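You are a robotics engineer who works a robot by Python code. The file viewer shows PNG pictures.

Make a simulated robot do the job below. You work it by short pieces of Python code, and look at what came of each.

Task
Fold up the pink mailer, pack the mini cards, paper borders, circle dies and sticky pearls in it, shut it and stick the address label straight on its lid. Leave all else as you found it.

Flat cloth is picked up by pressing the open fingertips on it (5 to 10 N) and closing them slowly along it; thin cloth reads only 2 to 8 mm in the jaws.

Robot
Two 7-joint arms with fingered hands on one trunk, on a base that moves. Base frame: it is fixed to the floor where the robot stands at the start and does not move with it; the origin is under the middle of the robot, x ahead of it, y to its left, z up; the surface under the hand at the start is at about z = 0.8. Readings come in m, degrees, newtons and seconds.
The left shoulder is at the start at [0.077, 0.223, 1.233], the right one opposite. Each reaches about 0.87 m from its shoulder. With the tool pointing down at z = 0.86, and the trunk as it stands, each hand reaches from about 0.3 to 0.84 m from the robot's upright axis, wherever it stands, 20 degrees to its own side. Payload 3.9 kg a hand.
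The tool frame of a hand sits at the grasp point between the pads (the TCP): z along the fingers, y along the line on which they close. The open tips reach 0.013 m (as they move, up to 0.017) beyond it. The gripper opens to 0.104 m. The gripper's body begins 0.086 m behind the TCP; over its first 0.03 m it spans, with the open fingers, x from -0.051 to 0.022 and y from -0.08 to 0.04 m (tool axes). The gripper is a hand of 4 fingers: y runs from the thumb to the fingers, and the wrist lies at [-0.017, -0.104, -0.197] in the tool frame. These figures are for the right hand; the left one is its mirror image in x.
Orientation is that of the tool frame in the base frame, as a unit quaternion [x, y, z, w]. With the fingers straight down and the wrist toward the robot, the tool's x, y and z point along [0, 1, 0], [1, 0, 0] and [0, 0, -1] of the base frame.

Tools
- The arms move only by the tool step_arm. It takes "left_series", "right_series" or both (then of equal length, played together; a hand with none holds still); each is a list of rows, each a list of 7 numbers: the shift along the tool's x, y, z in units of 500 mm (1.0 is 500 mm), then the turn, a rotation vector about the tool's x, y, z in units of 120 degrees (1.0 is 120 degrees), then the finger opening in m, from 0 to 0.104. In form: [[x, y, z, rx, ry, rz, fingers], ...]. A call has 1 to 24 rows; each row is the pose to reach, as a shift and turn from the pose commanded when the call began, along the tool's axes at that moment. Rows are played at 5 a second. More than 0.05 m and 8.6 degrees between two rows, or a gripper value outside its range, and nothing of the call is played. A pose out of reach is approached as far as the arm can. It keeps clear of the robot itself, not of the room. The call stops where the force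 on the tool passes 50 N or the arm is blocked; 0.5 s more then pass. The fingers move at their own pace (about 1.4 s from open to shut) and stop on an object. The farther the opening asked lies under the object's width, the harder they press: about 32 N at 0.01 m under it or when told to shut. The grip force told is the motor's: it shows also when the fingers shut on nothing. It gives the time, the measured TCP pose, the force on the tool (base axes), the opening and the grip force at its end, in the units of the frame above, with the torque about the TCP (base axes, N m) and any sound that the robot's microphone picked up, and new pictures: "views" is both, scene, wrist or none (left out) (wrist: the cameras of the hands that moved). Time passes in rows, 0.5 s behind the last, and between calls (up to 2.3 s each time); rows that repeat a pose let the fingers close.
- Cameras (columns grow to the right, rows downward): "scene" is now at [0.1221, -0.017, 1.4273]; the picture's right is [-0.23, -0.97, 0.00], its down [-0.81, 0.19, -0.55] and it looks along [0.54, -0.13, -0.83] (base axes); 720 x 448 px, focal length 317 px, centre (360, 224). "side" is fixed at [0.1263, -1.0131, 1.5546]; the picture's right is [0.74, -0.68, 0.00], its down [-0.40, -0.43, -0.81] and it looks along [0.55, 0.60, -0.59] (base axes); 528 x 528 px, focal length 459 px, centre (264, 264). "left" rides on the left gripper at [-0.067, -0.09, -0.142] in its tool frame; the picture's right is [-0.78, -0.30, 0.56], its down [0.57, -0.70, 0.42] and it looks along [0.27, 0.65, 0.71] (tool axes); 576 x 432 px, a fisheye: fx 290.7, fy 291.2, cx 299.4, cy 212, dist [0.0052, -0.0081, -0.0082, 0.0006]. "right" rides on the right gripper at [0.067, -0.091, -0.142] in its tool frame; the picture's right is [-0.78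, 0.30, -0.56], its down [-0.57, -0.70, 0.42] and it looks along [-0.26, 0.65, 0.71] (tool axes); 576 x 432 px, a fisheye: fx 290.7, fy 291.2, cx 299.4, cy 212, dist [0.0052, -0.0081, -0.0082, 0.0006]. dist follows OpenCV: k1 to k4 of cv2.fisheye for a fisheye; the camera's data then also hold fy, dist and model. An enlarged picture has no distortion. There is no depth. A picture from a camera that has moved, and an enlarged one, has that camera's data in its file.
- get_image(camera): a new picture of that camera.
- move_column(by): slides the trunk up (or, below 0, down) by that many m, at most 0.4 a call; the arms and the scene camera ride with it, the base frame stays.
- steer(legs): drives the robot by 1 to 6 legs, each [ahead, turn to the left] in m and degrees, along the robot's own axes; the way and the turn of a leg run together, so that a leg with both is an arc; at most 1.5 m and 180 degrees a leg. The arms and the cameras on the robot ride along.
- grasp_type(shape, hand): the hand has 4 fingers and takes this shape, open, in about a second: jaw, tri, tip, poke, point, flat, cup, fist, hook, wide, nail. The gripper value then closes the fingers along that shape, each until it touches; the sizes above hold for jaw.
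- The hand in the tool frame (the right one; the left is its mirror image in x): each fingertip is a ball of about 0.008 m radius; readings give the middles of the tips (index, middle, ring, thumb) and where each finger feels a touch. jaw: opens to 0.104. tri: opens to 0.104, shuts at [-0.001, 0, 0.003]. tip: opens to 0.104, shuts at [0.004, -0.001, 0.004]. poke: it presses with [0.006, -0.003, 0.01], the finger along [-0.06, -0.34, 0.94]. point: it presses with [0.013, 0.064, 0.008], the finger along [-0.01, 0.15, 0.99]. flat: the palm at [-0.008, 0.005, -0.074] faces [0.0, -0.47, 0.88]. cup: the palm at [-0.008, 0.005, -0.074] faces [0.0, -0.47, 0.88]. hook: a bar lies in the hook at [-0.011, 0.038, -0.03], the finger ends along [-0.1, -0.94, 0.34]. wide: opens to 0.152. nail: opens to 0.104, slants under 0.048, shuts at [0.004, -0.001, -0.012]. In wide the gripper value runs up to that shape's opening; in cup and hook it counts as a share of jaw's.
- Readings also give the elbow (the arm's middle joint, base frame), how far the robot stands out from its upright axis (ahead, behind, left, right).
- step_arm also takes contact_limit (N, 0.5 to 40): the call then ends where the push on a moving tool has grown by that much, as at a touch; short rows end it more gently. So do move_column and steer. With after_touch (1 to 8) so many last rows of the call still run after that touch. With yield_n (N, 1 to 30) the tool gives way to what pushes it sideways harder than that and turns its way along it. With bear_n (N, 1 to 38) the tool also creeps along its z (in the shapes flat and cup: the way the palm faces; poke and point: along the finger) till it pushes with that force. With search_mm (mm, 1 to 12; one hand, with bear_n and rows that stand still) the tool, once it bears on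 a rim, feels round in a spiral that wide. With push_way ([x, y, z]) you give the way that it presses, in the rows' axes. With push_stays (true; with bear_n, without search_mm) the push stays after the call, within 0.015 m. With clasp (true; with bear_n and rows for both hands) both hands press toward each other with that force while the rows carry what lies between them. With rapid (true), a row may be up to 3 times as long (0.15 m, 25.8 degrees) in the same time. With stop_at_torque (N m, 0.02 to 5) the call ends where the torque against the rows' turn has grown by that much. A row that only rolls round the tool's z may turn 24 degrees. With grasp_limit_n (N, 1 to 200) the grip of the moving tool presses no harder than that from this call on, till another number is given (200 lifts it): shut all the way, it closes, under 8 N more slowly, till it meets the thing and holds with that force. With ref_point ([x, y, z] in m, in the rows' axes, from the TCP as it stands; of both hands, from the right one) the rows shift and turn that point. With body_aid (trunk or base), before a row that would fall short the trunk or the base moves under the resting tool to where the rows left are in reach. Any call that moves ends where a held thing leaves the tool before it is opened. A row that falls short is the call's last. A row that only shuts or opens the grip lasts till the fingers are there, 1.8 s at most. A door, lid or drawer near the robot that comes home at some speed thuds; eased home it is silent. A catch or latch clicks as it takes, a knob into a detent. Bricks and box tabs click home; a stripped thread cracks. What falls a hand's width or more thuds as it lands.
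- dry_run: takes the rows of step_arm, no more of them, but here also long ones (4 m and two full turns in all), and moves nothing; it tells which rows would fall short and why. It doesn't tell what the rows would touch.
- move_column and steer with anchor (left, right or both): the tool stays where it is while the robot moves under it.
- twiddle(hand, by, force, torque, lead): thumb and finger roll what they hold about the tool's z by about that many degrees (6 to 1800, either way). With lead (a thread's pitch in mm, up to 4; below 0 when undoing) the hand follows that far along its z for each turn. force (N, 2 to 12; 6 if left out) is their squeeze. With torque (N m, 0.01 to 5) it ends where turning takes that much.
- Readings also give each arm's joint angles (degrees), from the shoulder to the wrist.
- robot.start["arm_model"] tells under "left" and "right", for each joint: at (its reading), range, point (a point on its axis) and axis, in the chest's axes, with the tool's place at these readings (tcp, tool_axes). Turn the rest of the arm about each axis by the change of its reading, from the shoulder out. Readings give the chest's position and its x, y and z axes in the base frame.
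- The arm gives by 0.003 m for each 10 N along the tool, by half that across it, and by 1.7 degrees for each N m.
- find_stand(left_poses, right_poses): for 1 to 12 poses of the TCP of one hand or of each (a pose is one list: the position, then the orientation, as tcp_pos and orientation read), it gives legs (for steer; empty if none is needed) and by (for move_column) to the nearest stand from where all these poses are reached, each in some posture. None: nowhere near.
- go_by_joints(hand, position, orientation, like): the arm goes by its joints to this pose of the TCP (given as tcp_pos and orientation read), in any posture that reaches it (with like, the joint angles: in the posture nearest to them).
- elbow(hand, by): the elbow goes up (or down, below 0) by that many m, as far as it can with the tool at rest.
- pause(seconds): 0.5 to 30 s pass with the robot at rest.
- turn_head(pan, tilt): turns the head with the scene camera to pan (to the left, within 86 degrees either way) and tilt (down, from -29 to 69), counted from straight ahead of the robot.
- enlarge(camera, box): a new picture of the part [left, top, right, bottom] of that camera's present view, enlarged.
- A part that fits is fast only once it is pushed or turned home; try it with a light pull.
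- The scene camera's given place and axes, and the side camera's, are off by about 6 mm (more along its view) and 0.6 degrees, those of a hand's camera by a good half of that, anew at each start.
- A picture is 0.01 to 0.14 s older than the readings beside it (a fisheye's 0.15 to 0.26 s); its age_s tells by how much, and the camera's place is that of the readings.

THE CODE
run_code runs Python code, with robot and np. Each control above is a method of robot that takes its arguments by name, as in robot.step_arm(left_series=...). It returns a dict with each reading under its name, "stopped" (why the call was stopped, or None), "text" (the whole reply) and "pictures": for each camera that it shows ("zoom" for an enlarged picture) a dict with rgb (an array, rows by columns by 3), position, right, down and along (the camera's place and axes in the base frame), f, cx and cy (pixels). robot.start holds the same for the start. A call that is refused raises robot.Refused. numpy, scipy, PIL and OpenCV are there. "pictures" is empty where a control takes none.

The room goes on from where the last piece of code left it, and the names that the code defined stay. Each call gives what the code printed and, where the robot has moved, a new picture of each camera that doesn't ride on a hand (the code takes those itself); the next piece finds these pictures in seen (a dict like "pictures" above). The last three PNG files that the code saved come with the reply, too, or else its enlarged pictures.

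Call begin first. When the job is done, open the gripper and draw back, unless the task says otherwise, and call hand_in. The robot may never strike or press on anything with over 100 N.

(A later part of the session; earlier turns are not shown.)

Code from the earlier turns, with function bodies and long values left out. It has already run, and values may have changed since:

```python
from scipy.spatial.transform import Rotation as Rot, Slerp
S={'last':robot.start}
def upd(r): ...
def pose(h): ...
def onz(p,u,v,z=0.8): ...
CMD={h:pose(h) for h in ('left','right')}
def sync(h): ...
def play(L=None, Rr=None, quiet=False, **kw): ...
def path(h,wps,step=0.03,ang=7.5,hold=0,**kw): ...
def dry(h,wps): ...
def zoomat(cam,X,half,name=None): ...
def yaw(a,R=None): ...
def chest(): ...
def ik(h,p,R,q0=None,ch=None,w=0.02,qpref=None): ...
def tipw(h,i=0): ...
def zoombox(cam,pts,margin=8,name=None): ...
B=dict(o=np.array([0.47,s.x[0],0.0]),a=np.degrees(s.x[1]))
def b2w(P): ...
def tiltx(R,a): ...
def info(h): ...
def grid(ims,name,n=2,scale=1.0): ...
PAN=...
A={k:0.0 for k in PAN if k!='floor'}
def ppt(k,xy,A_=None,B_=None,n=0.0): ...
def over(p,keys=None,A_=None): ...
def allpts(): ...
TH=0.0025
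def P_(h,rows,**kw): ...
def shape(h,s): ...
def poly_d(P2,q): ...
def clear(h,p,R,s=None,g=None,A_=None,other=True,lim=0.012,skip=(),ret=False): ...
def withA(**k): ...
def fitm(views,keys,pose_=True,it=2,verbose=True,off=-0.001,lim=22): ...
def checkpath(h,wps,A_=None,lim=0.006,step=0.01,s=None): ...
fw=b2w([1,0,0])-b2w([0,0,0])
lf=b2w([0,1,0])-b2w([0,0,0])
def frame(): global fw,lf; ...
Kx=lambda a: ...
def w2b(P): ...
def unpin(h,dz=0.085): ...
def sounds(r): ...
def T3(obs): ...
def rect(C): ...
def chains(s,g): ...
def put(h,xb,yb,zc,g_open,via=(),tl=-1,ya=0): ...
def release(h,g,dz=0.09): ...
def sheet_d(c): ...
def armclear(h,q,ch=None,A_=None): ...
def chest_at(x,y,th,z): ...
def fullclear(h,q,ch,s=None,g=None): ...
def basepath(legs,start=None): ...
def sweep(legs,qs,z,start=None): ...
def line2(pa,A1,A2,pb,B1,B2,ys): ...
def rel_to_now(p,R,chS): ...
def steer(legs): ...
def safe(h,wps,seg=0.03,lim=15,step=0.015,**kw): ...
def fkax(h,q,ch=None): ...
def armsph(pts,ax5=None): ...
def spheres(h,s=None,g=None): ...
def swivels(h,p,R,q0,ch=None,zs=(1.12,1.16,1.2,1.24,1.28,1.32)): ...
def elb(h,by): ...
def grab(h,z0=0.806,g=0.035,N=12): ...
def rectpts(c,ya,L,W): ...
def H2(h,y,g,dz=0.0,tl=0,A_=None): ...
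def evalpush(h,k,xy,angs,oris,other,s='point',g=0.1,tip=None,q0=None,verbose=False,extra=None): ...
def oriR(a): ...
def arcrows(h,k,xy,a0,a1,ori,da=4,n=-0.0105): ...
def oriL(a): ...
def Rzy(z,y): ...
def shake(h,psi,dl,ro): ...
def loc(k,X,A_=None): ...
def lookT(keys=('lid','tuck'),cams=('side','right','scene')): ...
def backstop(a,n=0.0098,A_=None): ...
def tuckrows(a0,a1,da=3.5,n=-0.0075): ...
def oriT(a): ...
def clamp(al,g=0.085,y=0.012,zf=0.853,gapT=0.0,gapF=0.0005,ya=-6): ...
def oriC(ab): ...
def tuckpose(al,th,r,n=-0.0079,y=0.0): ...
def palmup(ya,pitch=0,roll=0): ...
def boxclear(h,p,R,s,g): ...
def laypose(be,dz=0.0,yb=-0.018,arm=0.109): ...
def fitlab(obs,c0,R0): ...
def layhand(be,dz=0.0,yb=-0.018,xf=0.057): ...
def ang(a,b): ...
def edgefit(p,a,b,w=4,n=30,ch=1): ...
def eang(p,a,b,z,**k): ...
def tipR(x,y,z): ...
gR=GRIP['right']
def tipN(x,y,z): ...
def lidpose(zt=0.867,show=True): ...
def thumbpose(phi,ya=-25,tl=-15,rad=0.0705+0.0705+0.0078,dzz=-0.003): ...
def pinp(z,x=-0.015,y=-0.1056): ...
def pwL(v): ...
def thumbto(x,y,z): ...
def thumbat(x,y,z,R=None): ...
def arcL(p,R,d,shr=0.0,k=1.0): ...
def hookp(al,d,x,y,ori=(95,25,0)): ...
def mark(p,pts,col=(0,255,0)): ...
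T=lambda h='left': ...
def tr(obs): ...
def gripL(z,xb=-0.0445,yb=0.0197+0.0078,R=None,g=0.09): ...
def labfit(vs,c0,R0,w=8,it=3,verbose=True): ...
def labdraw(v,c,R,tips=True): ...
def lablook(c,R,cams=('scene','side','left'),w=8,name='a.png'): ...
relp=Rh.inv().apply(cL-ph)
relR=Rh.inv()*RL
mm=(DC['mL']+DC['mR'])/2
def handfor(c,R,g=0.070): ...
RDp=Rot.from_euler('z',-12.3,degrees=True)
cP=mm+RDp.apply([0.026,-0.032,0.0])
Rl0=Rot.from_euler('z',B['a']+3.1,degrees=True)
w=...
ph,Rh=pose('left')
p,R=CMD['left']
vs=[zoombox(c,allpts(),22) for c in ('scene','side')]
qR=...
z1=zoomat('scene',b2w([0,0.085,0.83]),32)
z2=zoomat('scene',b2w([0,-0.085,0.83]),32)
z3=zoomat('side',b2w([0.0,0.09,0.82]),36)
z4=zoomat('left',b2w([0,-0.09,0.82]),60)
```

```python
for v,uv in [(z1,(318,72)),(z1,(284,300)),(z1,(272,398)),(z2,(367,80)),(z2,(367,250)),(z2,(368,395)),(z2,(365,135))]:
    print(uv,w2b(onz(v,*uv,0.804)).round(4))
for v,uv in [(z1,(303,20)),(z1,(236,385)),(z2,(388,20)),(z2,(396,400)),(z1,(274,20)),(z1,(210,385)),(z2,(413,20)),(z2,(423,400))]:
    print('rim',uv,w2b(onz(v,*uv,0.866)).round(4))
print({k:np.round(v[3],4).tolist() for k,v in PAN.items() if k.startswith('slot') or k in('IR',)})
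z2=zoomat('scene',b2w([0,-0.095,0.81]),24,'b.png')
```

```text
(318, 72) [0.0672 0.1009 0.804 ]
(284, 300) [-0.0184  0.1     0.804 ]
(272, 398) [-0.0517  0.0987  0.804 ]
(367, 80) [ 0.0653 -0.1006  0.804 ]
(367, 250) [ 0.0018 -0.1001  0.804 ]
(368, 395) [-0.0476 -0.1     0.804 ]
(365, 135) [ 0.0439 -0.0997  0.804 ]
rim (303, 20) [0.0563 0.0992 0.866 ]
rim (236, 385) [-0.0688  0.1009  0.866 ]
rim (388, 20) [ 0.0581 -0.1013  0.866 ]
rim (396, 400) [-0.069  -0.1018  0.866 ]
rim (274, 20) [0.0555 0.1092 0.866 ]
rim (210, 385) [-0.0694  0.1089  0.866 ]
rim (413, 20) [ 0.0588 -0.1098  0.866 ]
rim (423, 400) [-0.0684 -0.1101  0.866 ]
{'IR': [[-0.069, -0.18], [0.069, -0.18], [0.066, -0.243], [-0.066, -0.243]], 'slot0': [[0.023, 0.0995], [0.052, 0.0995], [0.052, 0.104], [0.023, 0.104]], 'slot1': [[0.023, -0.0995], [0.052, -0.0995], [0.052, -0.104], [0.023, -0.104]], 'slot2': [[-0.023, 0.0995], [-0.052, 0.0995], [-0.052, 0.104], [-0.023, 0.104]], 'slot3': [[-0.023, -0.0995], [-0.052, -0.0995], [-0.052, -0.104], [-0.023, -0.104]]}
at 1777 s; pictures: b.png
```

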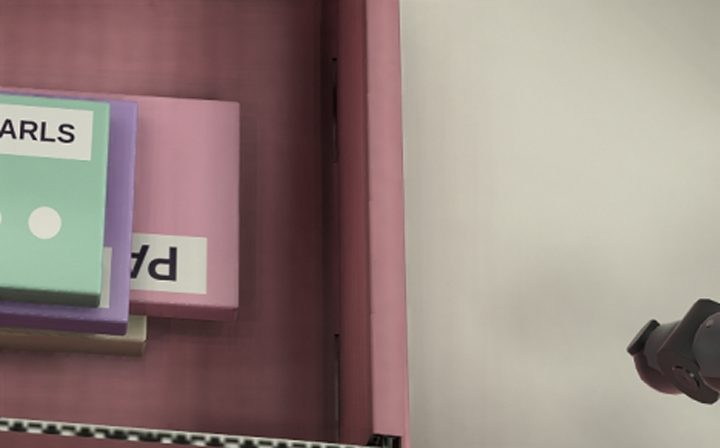

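```python
A['K']=89; A['lid']=-14
def oriC(ab): return (43,np.interp(ab,[55,86,132],[-10,-25,-38]),np.interp(ab,[86,132],[-4,-6]))
w0=tuckpose(A['lid'],A['tuck'],0.037,n=-0.018)
p,R=CMD['right']
wps=[(np.array([0.39,-0.45,0.97]),R,gR),(w0[0]+[0,0,0.035]-lf*0.07-fw*0.07,w0[1],gR),(w0[0]+[0,0,0.02]-lf*0.02,w0[1],gR),w0]
print(checkpath('right',wps,lim=0.03)); print(dry('right',wps))
qR=S['last']['right_joint angles']
for al,th in [(-14,70),(-12,78),(-8,84),(0,88),(13,91),(32,94),(46,96)]:
    A_=withA(lid=al,tuck=th); wr=tuckpose(al,th,0.037); qR,e2,_,pts2=ik('right',wr[0],wr[1],q0=qR)
    c,rr,nm=spheres('right','point',gR); l=loc('tuck',wr[0]+wr[1].apply(c),A_); dd=np.hypot(poly_d(np.array(PAN['tuck'][3]),l[:,:2]),l[:,2]+TH/2)-TH/2-rr
    o=[(nm[i],round(dd[i]*1000,1)) for i in np.argsort(dd) if nm[i][0]!='i'][:2]
    print(round(al),round(th),wr[0].round(3),qR.round(),'%.3f'%e2,pts2[3].round(2),o,{k:v for k,v in armclear('right',qR,chest(),A_).items() if v[0]<120})
```

```text
{'tuck': (7.6, 'itip')}
every row is in reach
right fingertips at the last pose, as now bent (base frame): [[0.562, -0.269, 1.038], [0.514, -0.335, 1.082], [0.523, -0.351, 1.087], [0.529, -0.286, 1.057]]
-14 70 [ 0.517 -0.318  1.018] [ 21.  56. -57. 130.  12. -50.  42.] 0.000 [ 0.22 -0.7   1.2 ] [('m1', np.float64(5.7)), ('m1', np.float64(5.8))] {}
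-12 78 [ 0.508 -0.317  1.009] [ 22.  61. -64. 129.  -1. -41.  55.] 0.000 [ 0.22 -0.72  1.22] [('m1', np.float64(4.9)), ('m1', np.float64(5.1))] {}
-8 84 [ 0.497 -0.315  1.   ] [ 22.  64. -70. 127. -17. -35.  69.] 0.000 [ 0.22 -0.72  1.22] [('m1', np.float64(4.2)), ('m1', np.float64(4.6))] {}
0 88 [ 0.476 -0.312  0.989] [ 11.  61. -65. 124. -34. -30.  77.] 0.000 [ 0.18 -0.72  1.2 ] [('r2', np.float64(3.8)), ('r1', np.float64(4.0))] {}
13 91 [ 0.445 -0.309  0.971] [ -1.  57. -59. 120. -55. -25.  87.] 0.000 [ 0.13 -0.71  1.18] [('r1', np.float64(5.1)), ('r2', np.float64(5.2))] {}
32 94 [ 0.408 -0.304  0.935] [  1.  58. -67. 112. -87. -32. 118.] 0.000 [ 0.13 -0.71  1.18] [('r1', np.float64(7.2)), ('r1', np.float64(7.5))] {}
46 96 [ 0.388 -0.302  0.903] [  7.  57. -77. 106. -92. -40. 126.] 0.000 [ 0.15 -0.71  1.18] [('r1', np.float64(8.6)), ('r1', np.float64(9.2))] {}
at 1777 s; pictures: scene, side
```

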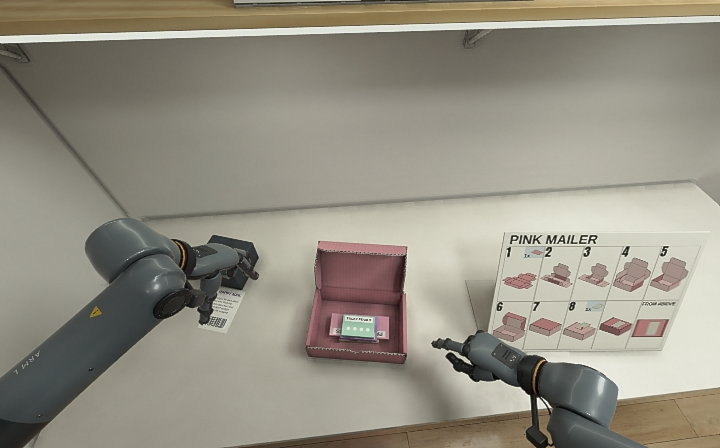

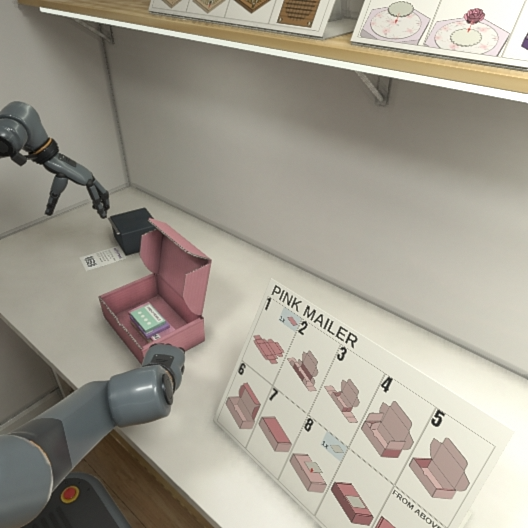

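```python
w0=tuckpose(A['lid'],A['tuck'],0.032,n=-0.018); wps[-1]=w0
ok=safe('right',wps,seg=0.1,step=0.02,lim=3)
if ok:
    rows=[tuckpose(-14,70,0.032,n=n) for n in (-0.014,-0.011,-0.008)]+[tuckpose(al,np.interp(al,[-14,-11,-6,2,13],[70,77,84,88,91]),0.032) for al in np.r_[-13,-12,-11,-9.5,-8,np.linspace(-6,13,10)]]
    r=P_('right',rows+rows[-1:]*2,contact_limit=9); info('right')
    A['lid']=11; A['tuck']=90
    vs=lookT(cams=('side','scene'))
    print(loc('tuck',tipw('right',0)).round(4))
```

```text
[ 0.387 -0.455  0.956] [-28.  79. -31. 134.  20.  -9.  27.] [ 0.06 -0.76  1.29] {}
[ 0.424 -0.412  1.023] [-15.  80. -34. 144.  13. -28.  40.] [ 0.1  -0.76  1.29] {'lid': (62, 'itip')}
[ 0.478 -0.365  1.056] [  78.   84. -120.  138.  -12.  -32.   94.] [ 0.27 -0.73  1.41] {'lid': (26, 'itip')}
[ 0.527 -0.32   1.023] [  78.   68. -117.  126.   -7.  -34.   98.] [ 0.33 -0.69  1.38] {'lid': (8, 'itip')}
t 1787.8 stopped: None
  right p [0.4499, -0.3091, 0.9742] q [0.421, 0.868, 0.219, 0.149] F [-0.3, 0.8, 1.9] open 0.096 grip 0.2
right tcp [ 0.4499 -0.3091  0.9742] F [-0.3, 0.8, 1.9] mean [0.04, 0.51, 1.63] open 0.096 touch [[0.0125, 0.06, 0.0059], None, None, None]
   tips w [[0.484, -0.2643, 1.0046], [0.4277, -0.3353, 1.0195], [0.4345, -0.3537, 1.024], [0.4471, -0.284, 1.0105]] q [47.8, 66.4, -108.1, 120.4, -58.1, -47.6, 120.2]
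fit med 0.35 mm o [ 0.474  -0.2634] a -3.4 {'lid': 13.5, 'tuck': 77.9}
fit med 0.35 mm o [ 0.474  -0.2634] a -3.4 {'lid': 13.5, 'tuck': 77.5}
[ 0.3079 -0.0003 -0.0019]
at 1788 s; pictures: scene, side, a.png
```

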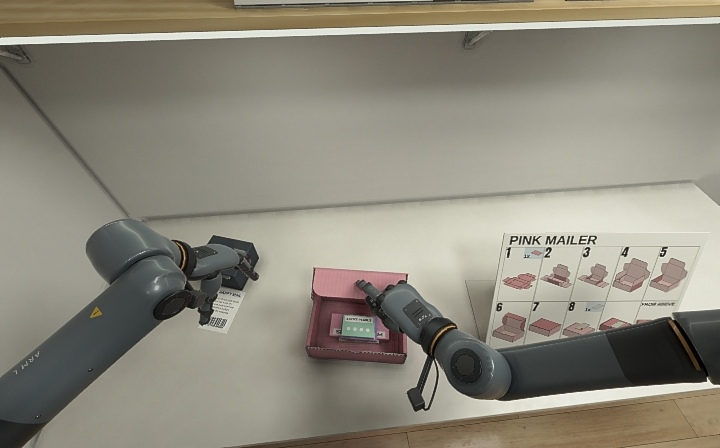

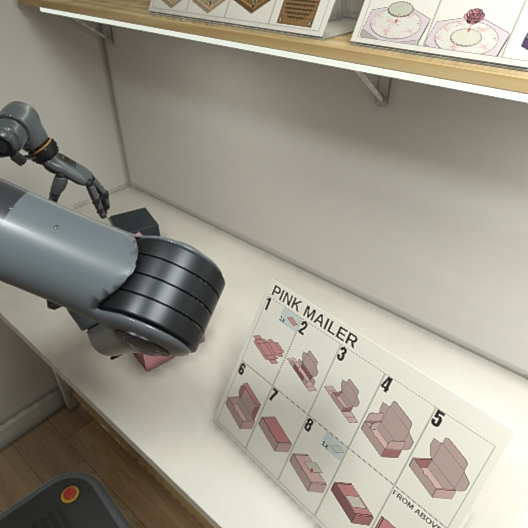

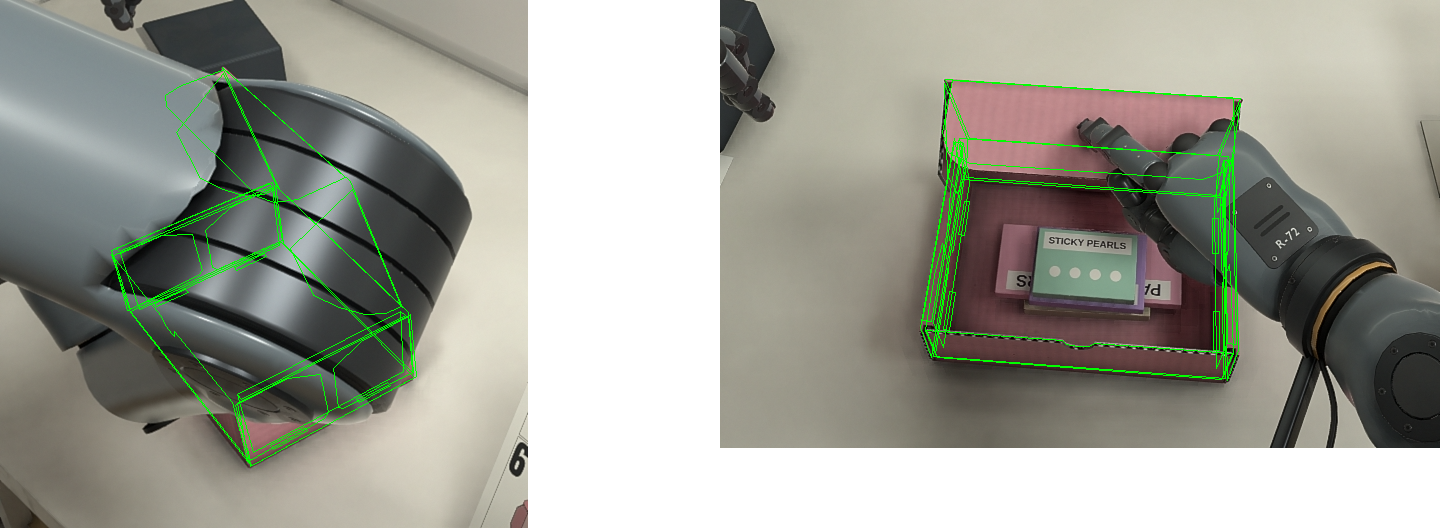

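```python
print(S['last']['right_elbow'])
r=elb('right',-0.06); r=elb('right',-0.05); info('right')
A['lid']=15; A['tuck']=80
vs=lookT(cams=('side','scene'))
print(loc('tuck',tipw('right',0)).round(4))
```

```text
[0.283, -0.7128, 1.2833]
elbow [0.2043, -0.7266, 1.2278] [ 20.  66. -79. 121. -58. -35. 105.] None {'lid': (-8, 'itip')}
elbow [0.1339, -0.716, 1.1856] [  0.  58. -60. 120. -54. -26.  88.] None {'lid': (-8, 'itip')}
right tcp [ 0.4499 -0.3093  0.9746] F [-0.1, -0.9, 1.9] mean None open 0.0001 touch [[0.0125, 0.0607, 0.0053], None, None, None]
   tips w [[0.4836, -0.264, 1.0042], [0.4277, -0.3355, 1.0199], [0.4345, -0.3539, 1.0244], [0.4471, -0.2842, 1.0109]] q [0.4, 58.0, -59.8, 120.5, -54.0, -25.6, 87.5]
fit med 0.40 mm o [ 0.474  -0.2635] a -3.4 {'lid': 13.6, 'tuck': 90.2}
fit med 0.40 mm o [ 0.474  -0.2635] a -3.4 {'lid': 13.6, 'tuck': 90.2}
[ 0.3071  0.0001 -0.0088]
at 1790 s; pictures: scene, side, a.png
```

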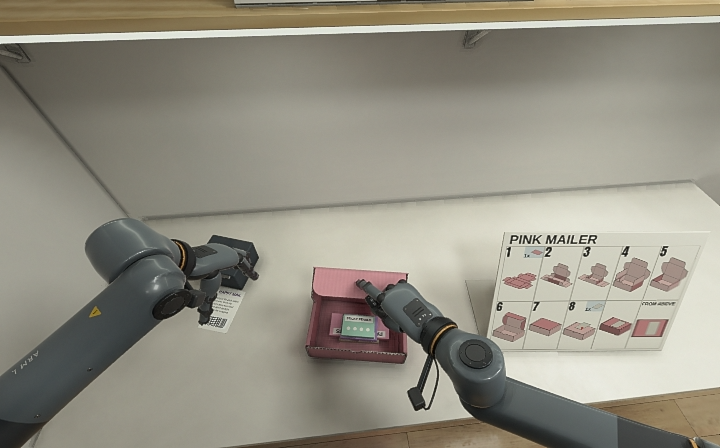

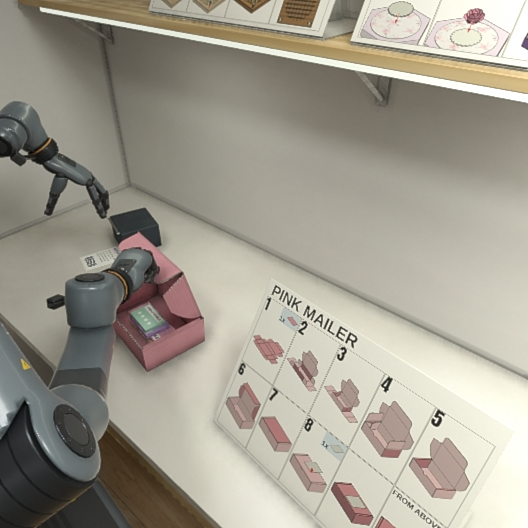

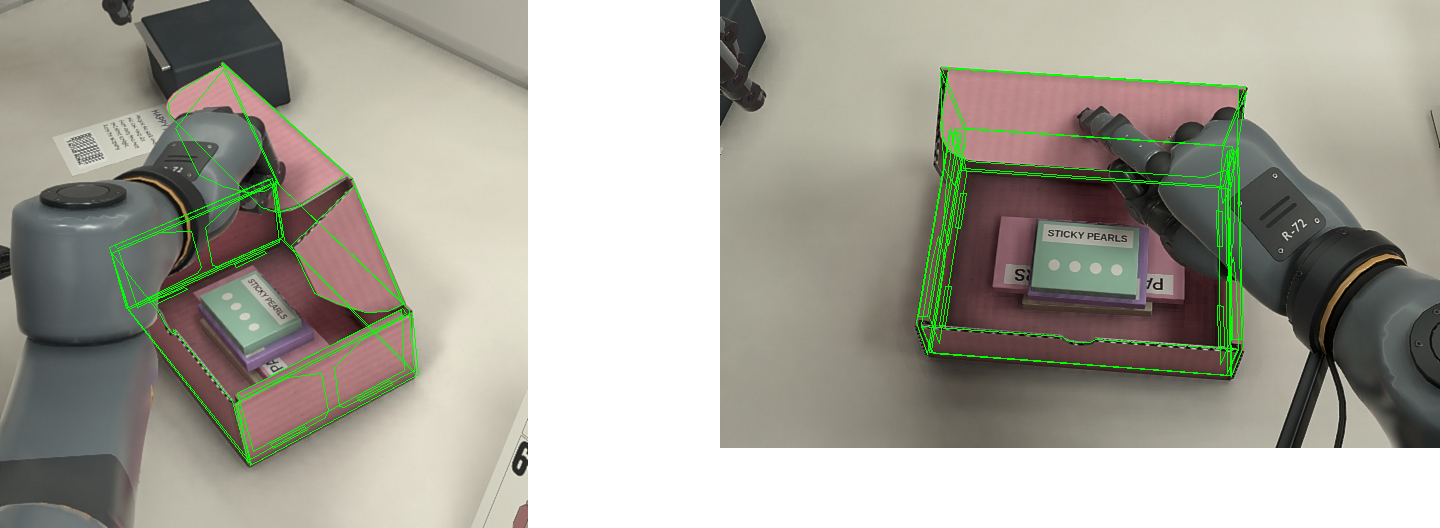

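```python
rows=[tuckpose(al,np.interp(al,[13,25,48],[91,95,97]),0.032) for al in np.linspace(15,48,17)]
r=P_('right',rows+rows[-1:]*2,contact_limit=8); info('right')
A['lid']=46; A['tuck']=95
vs=lookT(cams=('side','scene'))
print(loc('tuck',tipw('right',0)).round(4))
wl,tl=clamp(A['lid'],gapT=0.004,gapF=0.004); g=0.085
off=fw*0.75+np.array([0,0,0.65])
wps=[(wl[0]+off*0.05+lf*0.13,wl[1],g),(wl[0]+off*0.04,wl[1],g),(wl[0]+off*0.015,wl[1],g)]
print(tl,checkpath('left',wps,lim=0.04),dry('left',wps+[wl]))
```

```text
t 1794.7 stopped: None
  right p [0.3884, -0.3014, 0.902] q [0.414, 0.849, 0.275, 0.18] F [-1.2, -0.1, 2.8] open 0.0001 grip 0.1
right tcp [ 0.3884 -0.3014  0.902 ] F [-1.2, -0.1, 2.8] mean [-1.48, -0.54, 1.75] open 0.0001 touch [[0.0079, 0.0686, 0.0063], None, None, None]
   tips w [[0.4185, -0.2586, 0.9385], [0.3615, -0.3309, 0.9424], [0.3678, -0.3496, 0.9462], [0.3816, -0.2792, 0.9396]] q [-7.4, 52.7, -59.9, 106.1, -105.3, -28.1, 130.8]
fit med 0.34 mm o [ 0.4747 -0.2634] a -3.5 {'lid': 47.7, 'tuck': 95.8}
fit med 0.34 mm o [ 0.4747 -0.2634] a -3.5 {'lid': 47.7, 'tuck': 95.8}
[ 0.3113  0.0013 -0.0077]
50.80453618909628 {'K': (12.8, 'itip'), 'lid': (13.5, 'itip')} every row is in reach
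left fingertips at the last pose, as now bent (base frame): [[0.562, -0.268, 0.851], [0.567, -0.246, 0.848], [0.573, -0.222, 0.85], [0.493, -0.244, 0.943]]
at 1795 s; pictures: scene, side, a.png
```

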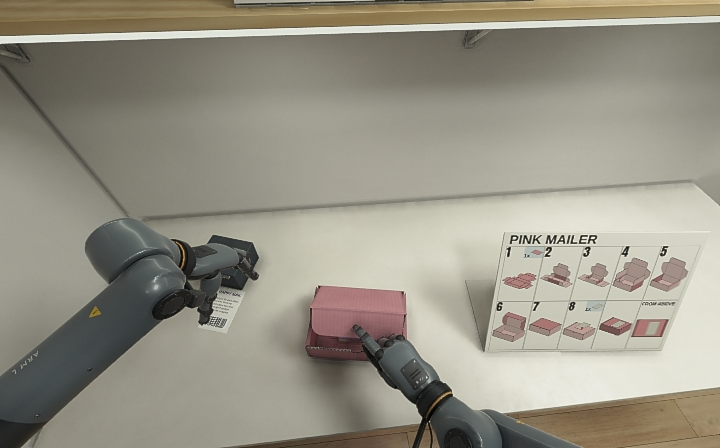

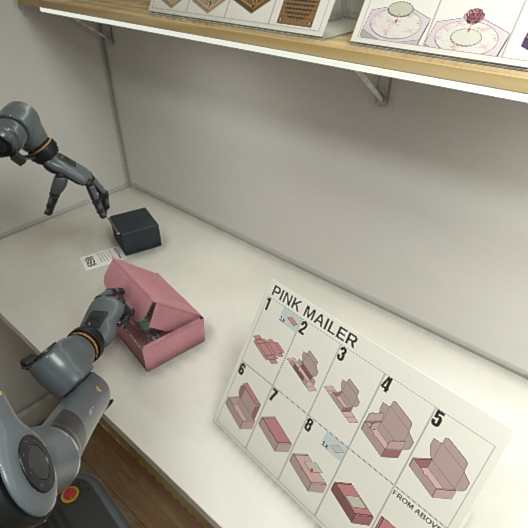

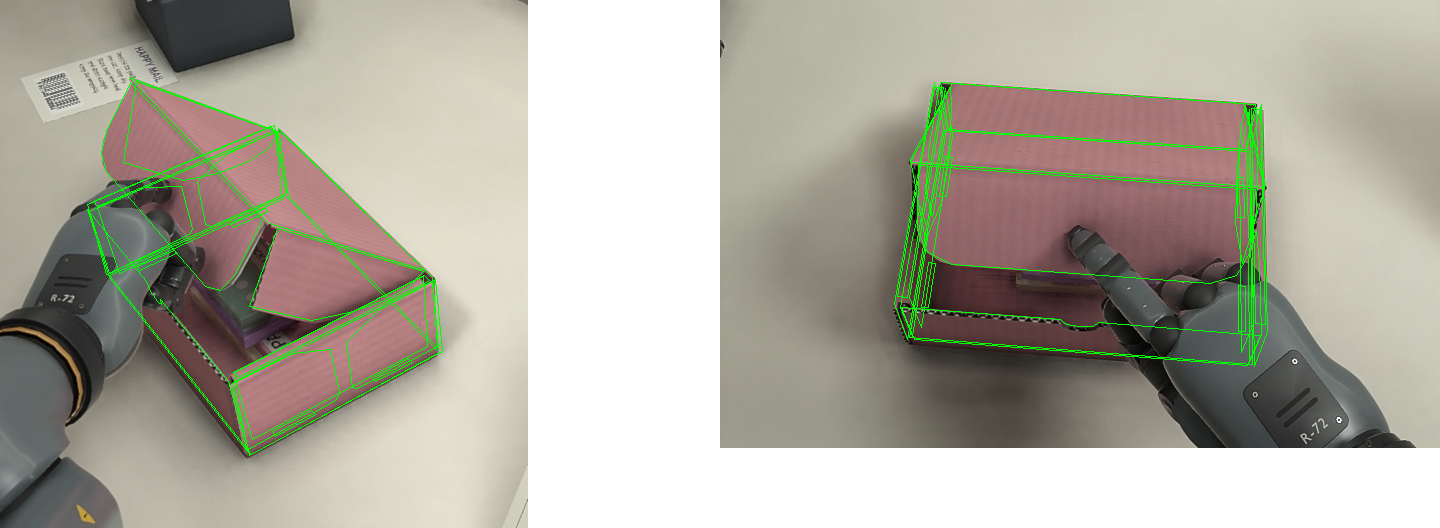

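```python
ok=safe('left',wps,seg=0.1,step=0.02,lim=3)
if ok:
    w1,_=clamp(47.7,gapT=0.006,gapF=0.006); w2,_=clamp(47.7,gapT=0.0,gapF=0.001)
    r=path('left',[w1,w2],step=0.008,ang=3,quiet=True,contact_limit=6); info('left'); info('right')
vs=lookT(cams=('side','scene'))
print(loc('tuck',tipw('right',0)).round(4),loc('lid',tipw('left',3)).round(4),loc('K',tipw('left',1)).round(4))
```

```text
[ 0.498 -0.059  0.983] [ 14.  43. -31. 118.  42. -91.  26.] [0.2  0.15 1.15] {}
[ 0.549 -0.099  0.949] [ 33.  30. -39.  89.  47. -99.  29.] [0.29 0.08 1.15] {'lid': (63, 'itip')}
[ 0.572 -0.16   0.926] [ 46.  16. -44.  62.  50. -99.  30.] [ 0.35 -0.01  1.18] {'lid': (40, 'itip')}
[ 0.563 -0.253  0.922] [ 53.   7. -54.  54.  56. -94.  37.] [ 0.36 -0.06  1.2 ] {'lid': (33, 'itip')}
[ 0.544 -0.252  0.906] [ 49.   9. -54.  59.  54. -94.  39.] [ 0.35 -0.05  1.18] {'lid': (13, 'itip')}
left tcp [ 0.5305 -0.2523  0.8982] F [3.2, -0.1, 1.6] mean None open 0.0857 touch [[-0.0121, 0.0468, 0.0076], None, None, [-0.0005, -0.051, 0.0104]]
   tips w [[0.558, -0.2689, 0.8569], [0.5616, -0.2462, 0.8578], [0.5682, -0.2241, 0.8585], [0.496, -0.2467, 0.9347]] q [46.1, 10.4, -55.0, 63.9, 52.2, -93.3, 41.7]
right tcp [ 0.3886 -0.3012  0.9005] F [-2.8, 0.3, 0.7] mean None open 0.0959 touch [[0.0085, 0.0678, 0.0059], None, None, None]
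   tips w [[0.4188, -0.259, 0.9375], [0.3615, -0.3306, 0.9409], [0.3677, -0.3493, 0.9447], [0.3819, -0.279, 0.9382]] q [-7.6, 52.3, -59.9, 105.9, -105.3, -28.4, 130.5]
fit med 0.37 mm o [ 0.4768 -0.2638] a -3.4 {'lid': 47.1, 'tuck': 96.0}
fit med 0.37 mm o [ 0.4768 -0.2638] a -3.4 {'lid': 47.1, 'tuck': 96.0}
[ 0.3147  0.0014 -0.0083] [ 0.2228  0.0183 -0.011 ] [ 0.1275  0.0227 -0.0111]
at 1804 s; pictures: scene, side, a.png
```

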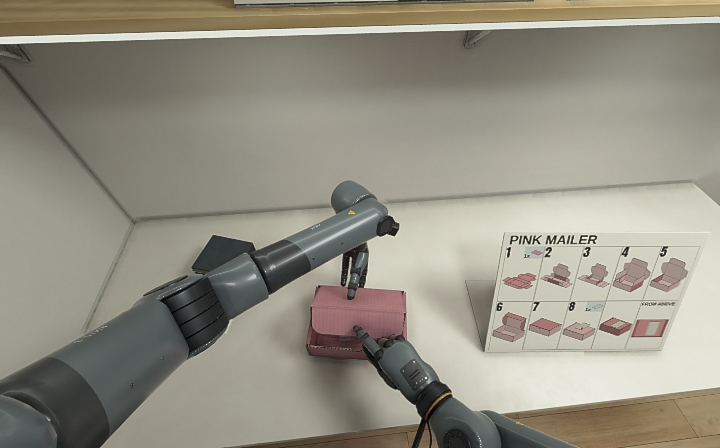

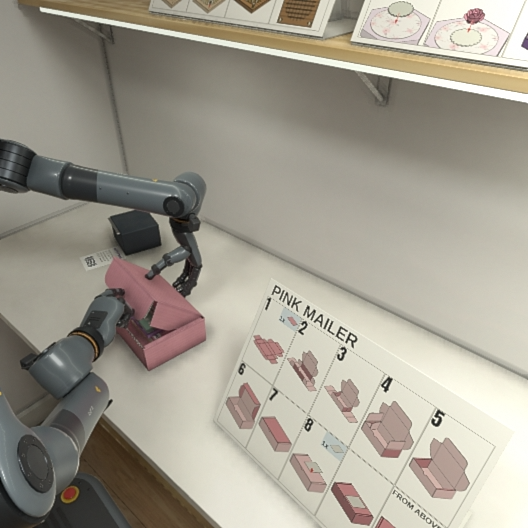

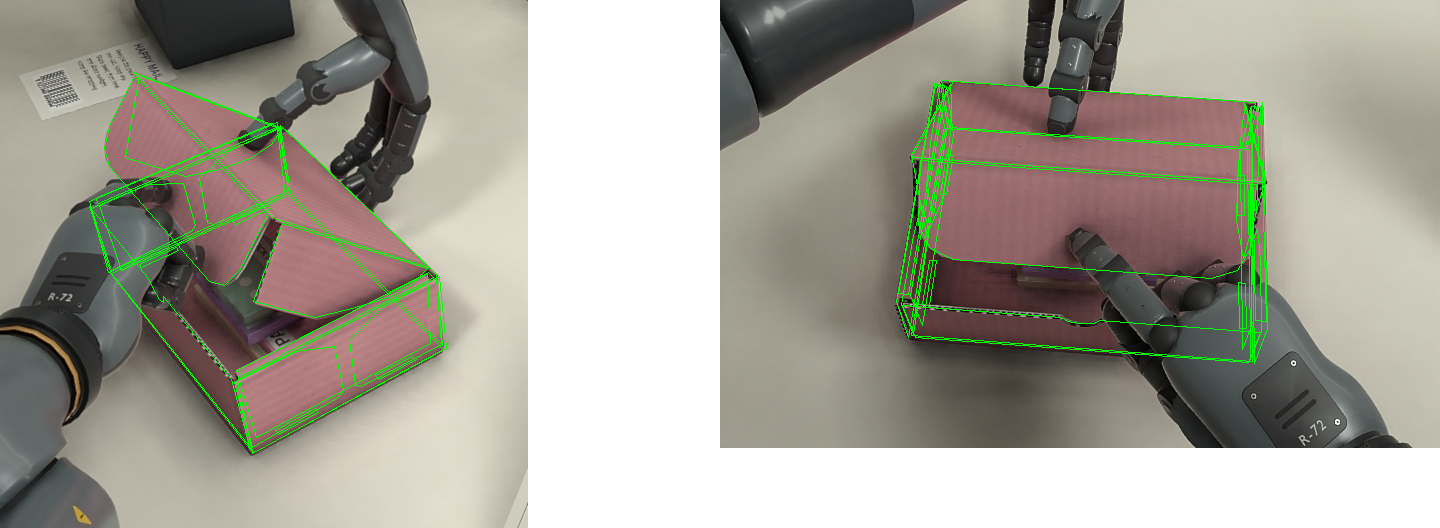

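```python
als=np.linspace(48.5,55,5)
Lr=[clamp(al,gapF=0.0)[0] for al in als]
Rr=[tuckpose(al,np.interp(al,[47,55],[96,97]),np.interp(al,[47,55],[0.039,0.037]),n=-0.009) for al in als]
print(Lr[0][0]-CMD['left'][0],Rr[0][0]-CMD['right'][0])
r=play(L=Lr,Rr=Rr,contact_limit=8,quiet=True); print(r['stopped'])
if not r['stopped']:
    ts=np.linspace(0,1,8)[1:]
    Lr=[clamp(55+5*t,gapF=0.0)[0] for t in ts]
    Rr=[tuckpose(55+5*t,97+12.5*t,0.037-0.003*t,n=-0.0085) for t in ts]
    r=play(L=Lr+Lr[-1:]*1,Rr=Rr+Rr[-1:]*1,contact_limit=8); info('left'); info('right')
A['lid']=60; A['tuck']=106
vs=lookT(cams=('side','scene'))
print(loc('tuck',tipw('right',0)).round(4),'tip',w2b(ppt('tuck',(0.334,0),n=-0.003)).round(4))
```

```text
[ 0.0008 -0.0003 -0.0001] [-0.003   0.     -0.0054]
None
t 1807.6 stopped: None
  left p [0.5233, -0.2505, 0.8899] q [0.718, 0.608, -0.22, -0.258] F [2.3, -0.2, -0.2] open 0.0858 grip 0.0
  right p [0.3835, -0.3017, 0.8686] q [0.414, 0.849, 0.275, 0.183] F [-3.3, -0.6, 1.7] open 0.0959 grip 0.0
left tcp [ 0.5233 -0.2505  0.8899] F [2.3, -0.2, -0.2] mean None open 0.0858 touch [[-0.0124, 0.0452, 0.0069], None, None, None]
   tips w [[0.5565, -0.2674, 0.8541], [0.5609, -0.2455, 0.8553], [0.5673, -0.2233, 0.8565], [0.483, -0.2439, 0.9197]] q [40.1, 17.1, -57.8, 79.1, 44.8, -88.2, 48.1]
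right tcp [ 0.3835 -0.3017  0.8686] F [-3.3, -0.6, 1.7] mean None open 0.0959 touch [[0.0091, 0.07, 0.0054], None, None, None]
   tips w [[0.4139, -0.2593, 0.9062], [0.3564, -0.3311, 0.9089], [0.3626, -0.3498, 0.9129], [0.3765, -0.2794, 0.9062]] q [-4.8, 50.2, -63.5, 99.3, -110.1, -31.7, 136.3]
fit med 0.38 mm o [ 0.4765 -0.2635] a -3.5 {'lid': 61.9, 'tuck': 109.8}
fit med 0.38 mm o [ 0.4765 -0.2635] a -3.5 {'lid': 61.9, 'tuck': 109.8}
[ 0.3057  0.0004 -0.0091] tip [-0.0612 -0.      0.8773]
at 1808 s; pictures: scene, side, a.png
```

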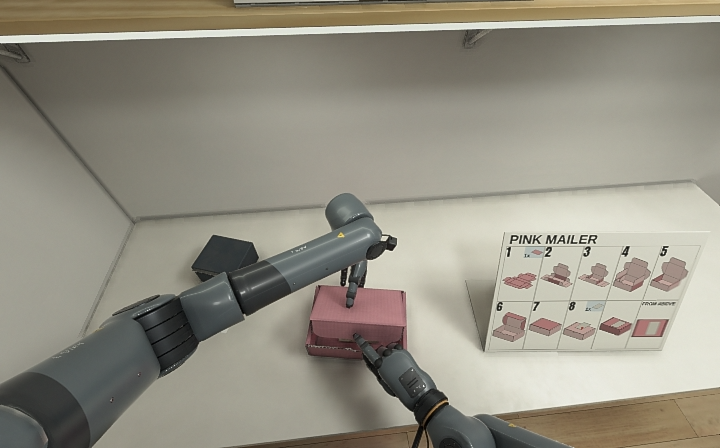

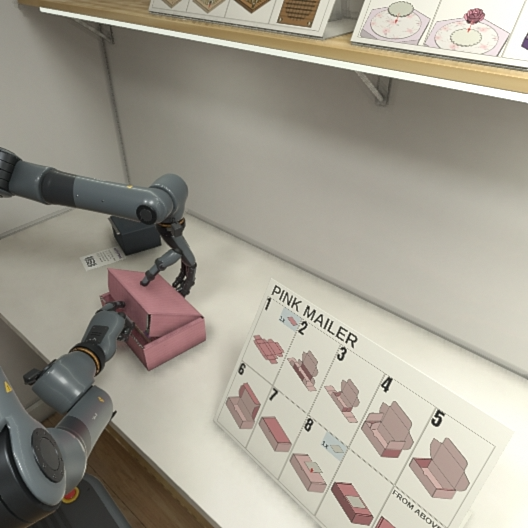

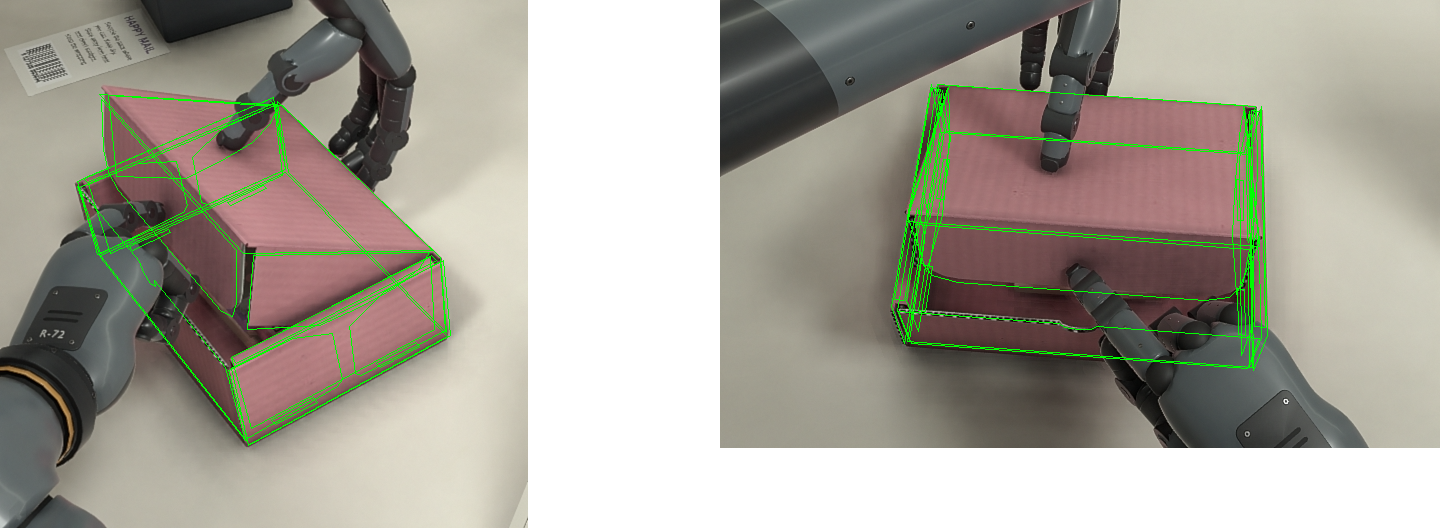

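```python
ts=np.linspace(0,1,9)[1:]
Lr=[clamp(60+11*t,gapF=0.0003)[0] for t in ts]
Rr=[tuckpose(60+11*t,np.interp(t,[0,0.5,1],[109.5,108.5,105.5]),0.034-0.005*t,n=-0.0085) for t in ts]
r=play(L=Lr+Lr[-1:]*1,Rr=Rr+Rr[-1:]*1,contact_limit=7); info('left'); info('right'); print(sounds(r))
A['lid']=70; A['tuck']=104
vs=lookT(cams=('side','scene'))
print(loc('tuck',tipw('right',0)).round(4),'tip',w2b(ppt('tuck',(0.334,0),n=-0.003)).round(4))
grid([vs[0]['rgb'],vs[1]['rgb']],'a.png')
```

```text
t 1809.7 stopped: None
  left p [0.5174, -0.2497, 0.8844] q [0.737, 0.624, -0.169, -0.198] F [2.7, -0.3, 2.3] open 0.0858 grip 0.0
  right p [0.3761, -0.3014, 0.8486] q [0.417, 0.847, 0.274, 0.182] F [-2.3, -0.3, -0.1] open 0.0959 grip 0.1
left tcp [ 0.5174 -0.2497  0.8844] F [2.7, -0.3, 2.3] mean None open 0.0858 touch [[-0.0126, 0.0444, 0.007], None, None, [0.0003, -0.0513, 0.0099]]
   tips w [[0.5555, -0.2676, 0.8546], [0.5601, -0.2455, 0.8562], [0.5663, -0.2233, 0.8579], [0.4712, -0.2425, 0.9081]] q [34.9, 21.4, -60.0, 88.8, 35.2, -83.0, 53.0]
right tcp [ 0.3761 -0.3014  0.8486] F [-2.3, -0.3, -0.1] mean None open 0.0959 touch [[0.0086, 0.0677, 0.0053], None, None, None]
   tips w [[0.4055, -0.2605, 0.8852], [0.3489, -0.3307, 0.889], [0.355, -0.3494, 0.8929], [0.3694, -0.2791, 0.8862]] q [-4.0, 48.4, -65.5, 95.2, -112.2, -33.8, 138.7]
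{}
fit med 0.37 mm o [ 0.4764 -0.2633] a -3.3 {'lid': 68.7, 'tuck': 107.7}
fit med 0.37 mm o [ 0.4764 -0.2633] a -3.3 {'lid': 68.7, 'tuck': 107.7}
[ 0.3111 -0.0013 -0.0121] tip [-0.0637 -0.      0.8616]
at 1810 s; pictures: scene, side, a.png
```

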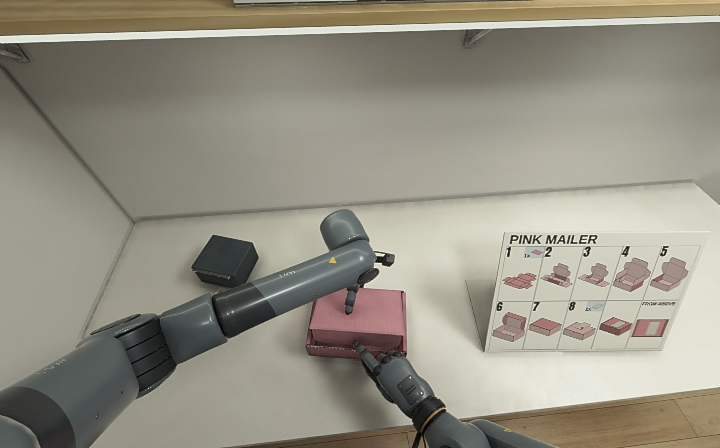

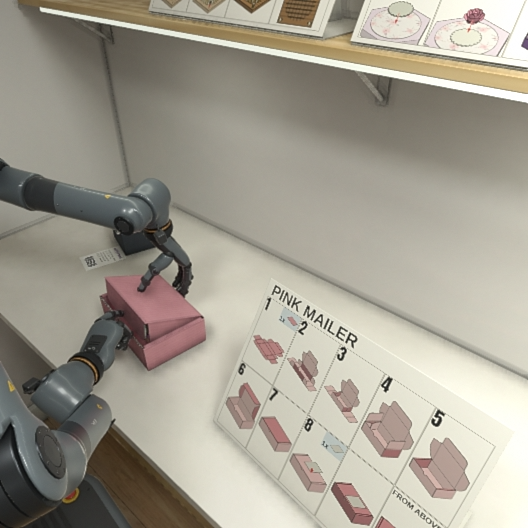

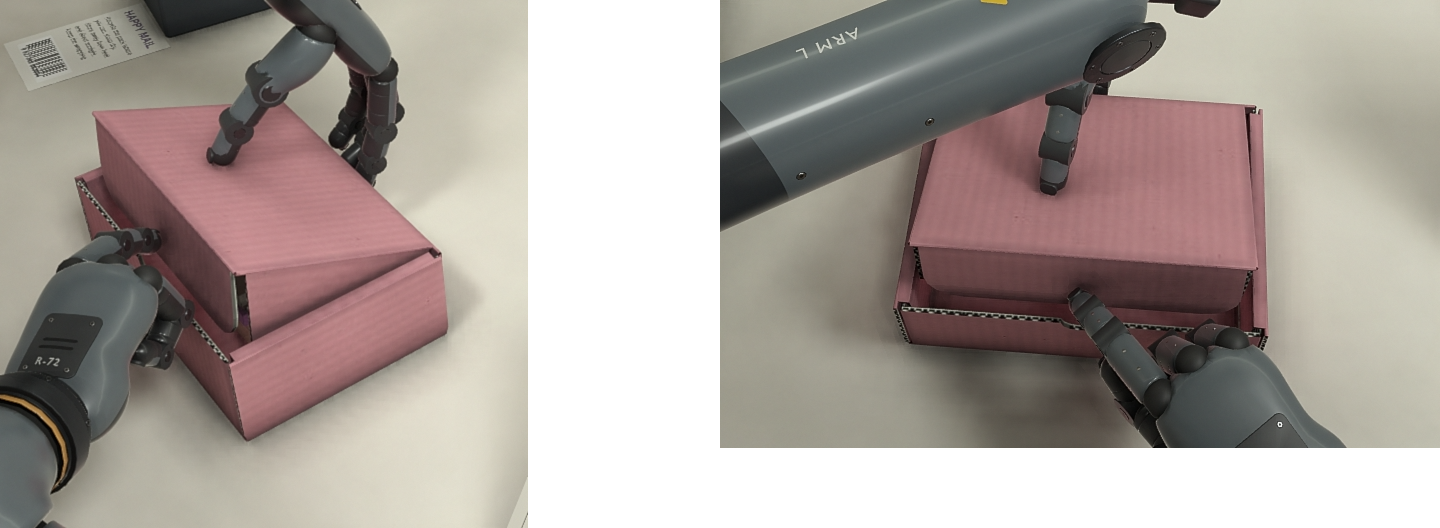

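```python
p,R=CMD['right']
r=play(L=[clamp(al,gapF=0.001)[0] for al in (72,73,74)],Rr=[(p-fw*0.0007*k-np.array([0,0,0.0005*k]),R,gR) for k in (1,2,3)],contact_limit=7,quiet=True); print(r['stopped'])
p,R=CMD['right']
r=path('right',[(p-fw*0.008+[0,0,0.002],R,gR)],step=0.002,quiet=True,hold=1)
r=path('right',[(p-fw*0.03-lf*0.01+[0,0,0.02],R,gR)],step=0.008,quiet=True); info('left')
rows=[clamp(al,gapF=0.002)[0] for al in np.linspace(75,88,10)]
r=P_('left',rows+rows[-1:]*2,contact_limit=12); info('left'); print(sounds(r))
A['lid']=86; A['tuck']=90
vs=lookT(keys=('lid',),cams=('side','scene'))
grid([vs[0]['rgb'],vs[1]['rgb']],'a.png')
```

```text
None
left tcp [ 0.5165 -0.2486  0.8811] F [1.1, 0.5, 1.2] mean None open 0.0827 touch [[-0.0123, 0.0415, 0.0072], None, None, [0.0003, -0.0479, 0.0113]]
   tips w [[0.5561, -0.2656, 0.8546], [0.558, -0.2439, 0.8551], [0.5587, -0.2225, 0.8597], [0.4723, -0.2413, 0.9016]] q [33.5, 22.4, -60.7, 90.7, 32.4, -81.5, 54.3]
t 1815.0 stopped: stopped in row 4 (left hand): the held thing left the tool; the commanded pose is now the measured one
  left p [0.5159, -0.248, 0.8808] q [0.745, 0.63, -0.143, -0.167] F [0.3, 0.1, -0.4] open 0.0855 grip 0.0
left tcp [ 0.5159 -0.248   0.8808] F [0.3, 0.1, -0.4] mean None open 0.0855 touch None
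   tips w [[0.5571, -0.2657, 0.8555], [0.5611, -0.2443, 0.8552], [0.5653, -0.2224, 0.8586], [0.4687, -0.2405, 0.9002]] q [32.4, 23.2, -61.3, 92.2, 29.9, -80.0, 55.2]
{}
fit med 0.39 mm o [ 0.4736 -0.2627] a -3.3 {'lid': 75.1}
fit med 0.39 mm o [ 0.4736 -0.2627] a -3.3 {'lid': 75.1}
at 1815 s; pictures: scene, side, a.png
```

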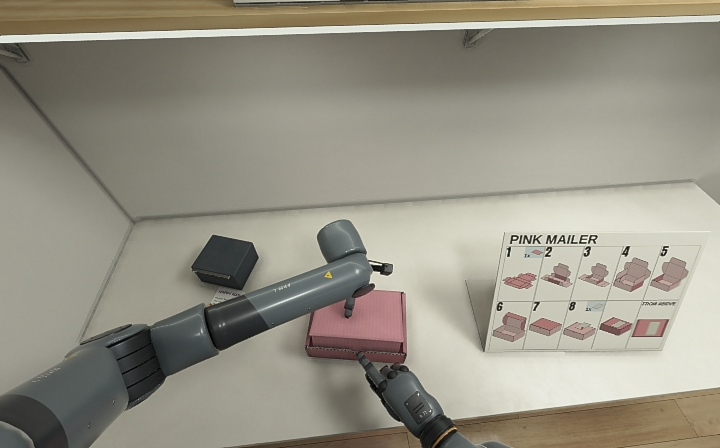

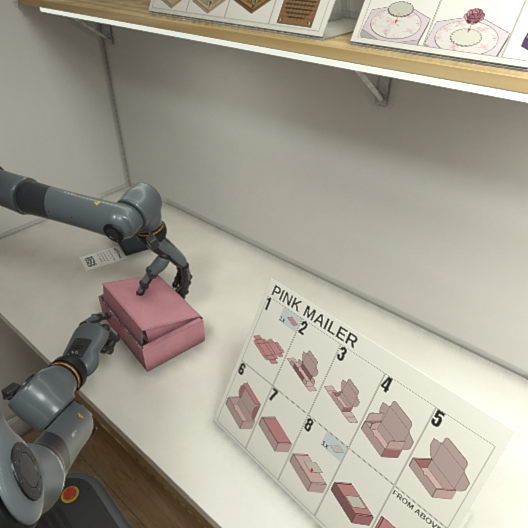

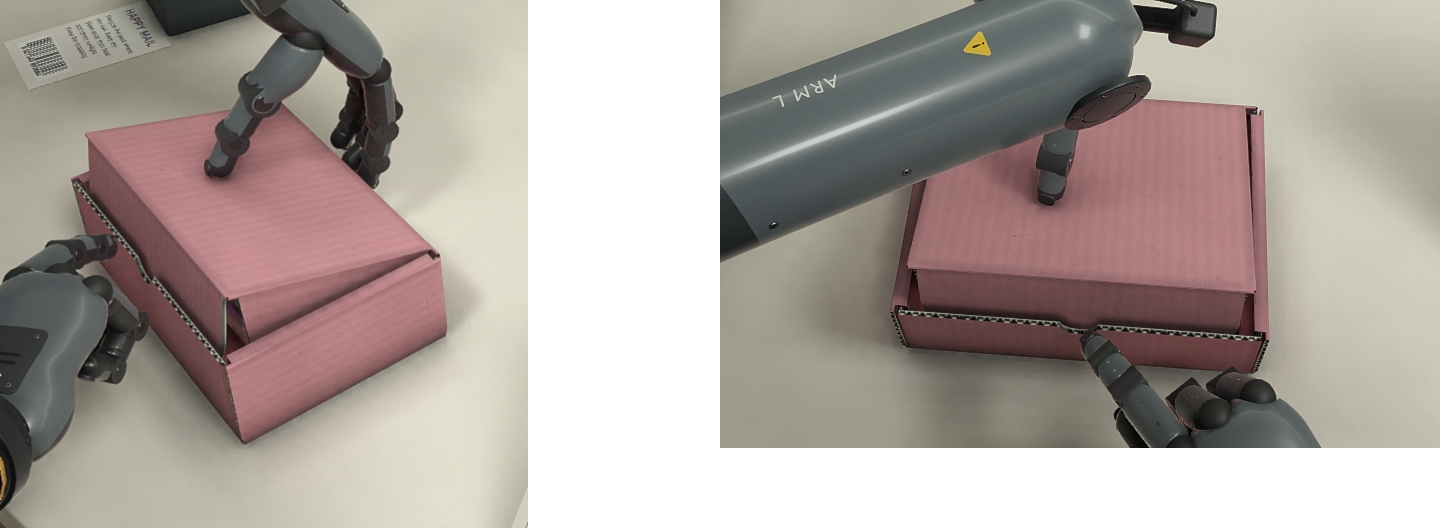

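```python
rows=[clamp(al,gapF=0.004)[0] for al in np.linspace(76,88,10)]
print(rows[0][0]-CMD['left'][0])
r=P_('left',rows+rows[-1:]*2,contact_limit=12); info('left'); print(sounds(r))
A['lid']=88; A['tuck']=88
if not r['stopped']:
    rows=[clamp(al,gapF=0.004)[0] for al in np.linspace(88.4,91,7)]
    r=P_('left',rows+rows[-1:]*3,contact_limit=6); info('left'); print(sounds(r))
    r=upd(robot.pause(seconds=8)); info('left'); print(sounds(r))
z1=zoomat('side',b2w([-0.03,-0.03,0.865]),45); z2=zoomat('right',b2w([-0.07,0.05,0.865]),90)
grid([z1['rgb'],z2['rgb']],'a.png')
```

```text
[ 0.     -0.0004 -0.0022]
t 1817.5 stopped: None
  left p [0.5125, -0.2484, 0.8706] q [0.756, 0.641, -0.089, -0.103] F [0.7, 0.6, 1.9] open 0.0858 grip 0.2
left tcp [ 0.5125 -0.2484  0.8706] F [0.7, 0.6, 1.9] mean [0.65, -0.01, 1.88] open 0.0858 touch [None, None, None, [-0.0006, -0.0494, 0.011]]
   tips w [[0.5573, -0.2666, 0.853], [0.5614, -0.2452, 0.8529], [0.5654, -0.2225, 0.8566], [0.4628, -0.2401, 0.8816]] q [27.5, 26.1, -64.4, 97.0, 17.1, -73.2, 60.6]
{}
t 1819.8 stopped: None
  left p [0.5132, -0.2479, 0.8686] q [0.757, 0.644, -0.072, -0.083] F [-0.6, -0.9, 2.1] open 0.0867 grip 0.0
left tcp [ 0.5132 -0.2479  0.8686] F [-0.6, -0.9, 2.1] mean [0.33, -0.4, 1.51] open 0.0867 touch [None, None, None, [0.0005, -0.0502, 0.011]]
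   tips w [[0.5589, -0.2661, 0.8536], [0.5629, -0.2446, 0.8534], [0.5667, -0.222, 0.8571], [0.4629, -0.2397, 0.8769]] q [26.0, 26.8, -65.3, 97.9, 12.9, -71.4, 62.4]
{}
left tcp [ 0.513  -0.2479  0.8685] F [0.7, 0.5, -0.1] mean [0.25, -0.01, 0.92] open 0.0854 touch [None, None, None, [-0.0008, -0.0494, 0.011]]
   tips w [[0.5588, -0.2661, 0.8536], [0.5628, -0.2447, 0.8535], [0.5666, -0.222, 0.8573], [0.4627, -0.2397, 0.8767]] q [26.0, 26.8, -65.3, 97.9, 12.8, -71.4, 62.4]
{}
at 1828 s; pictures: scene, side, a.png
```

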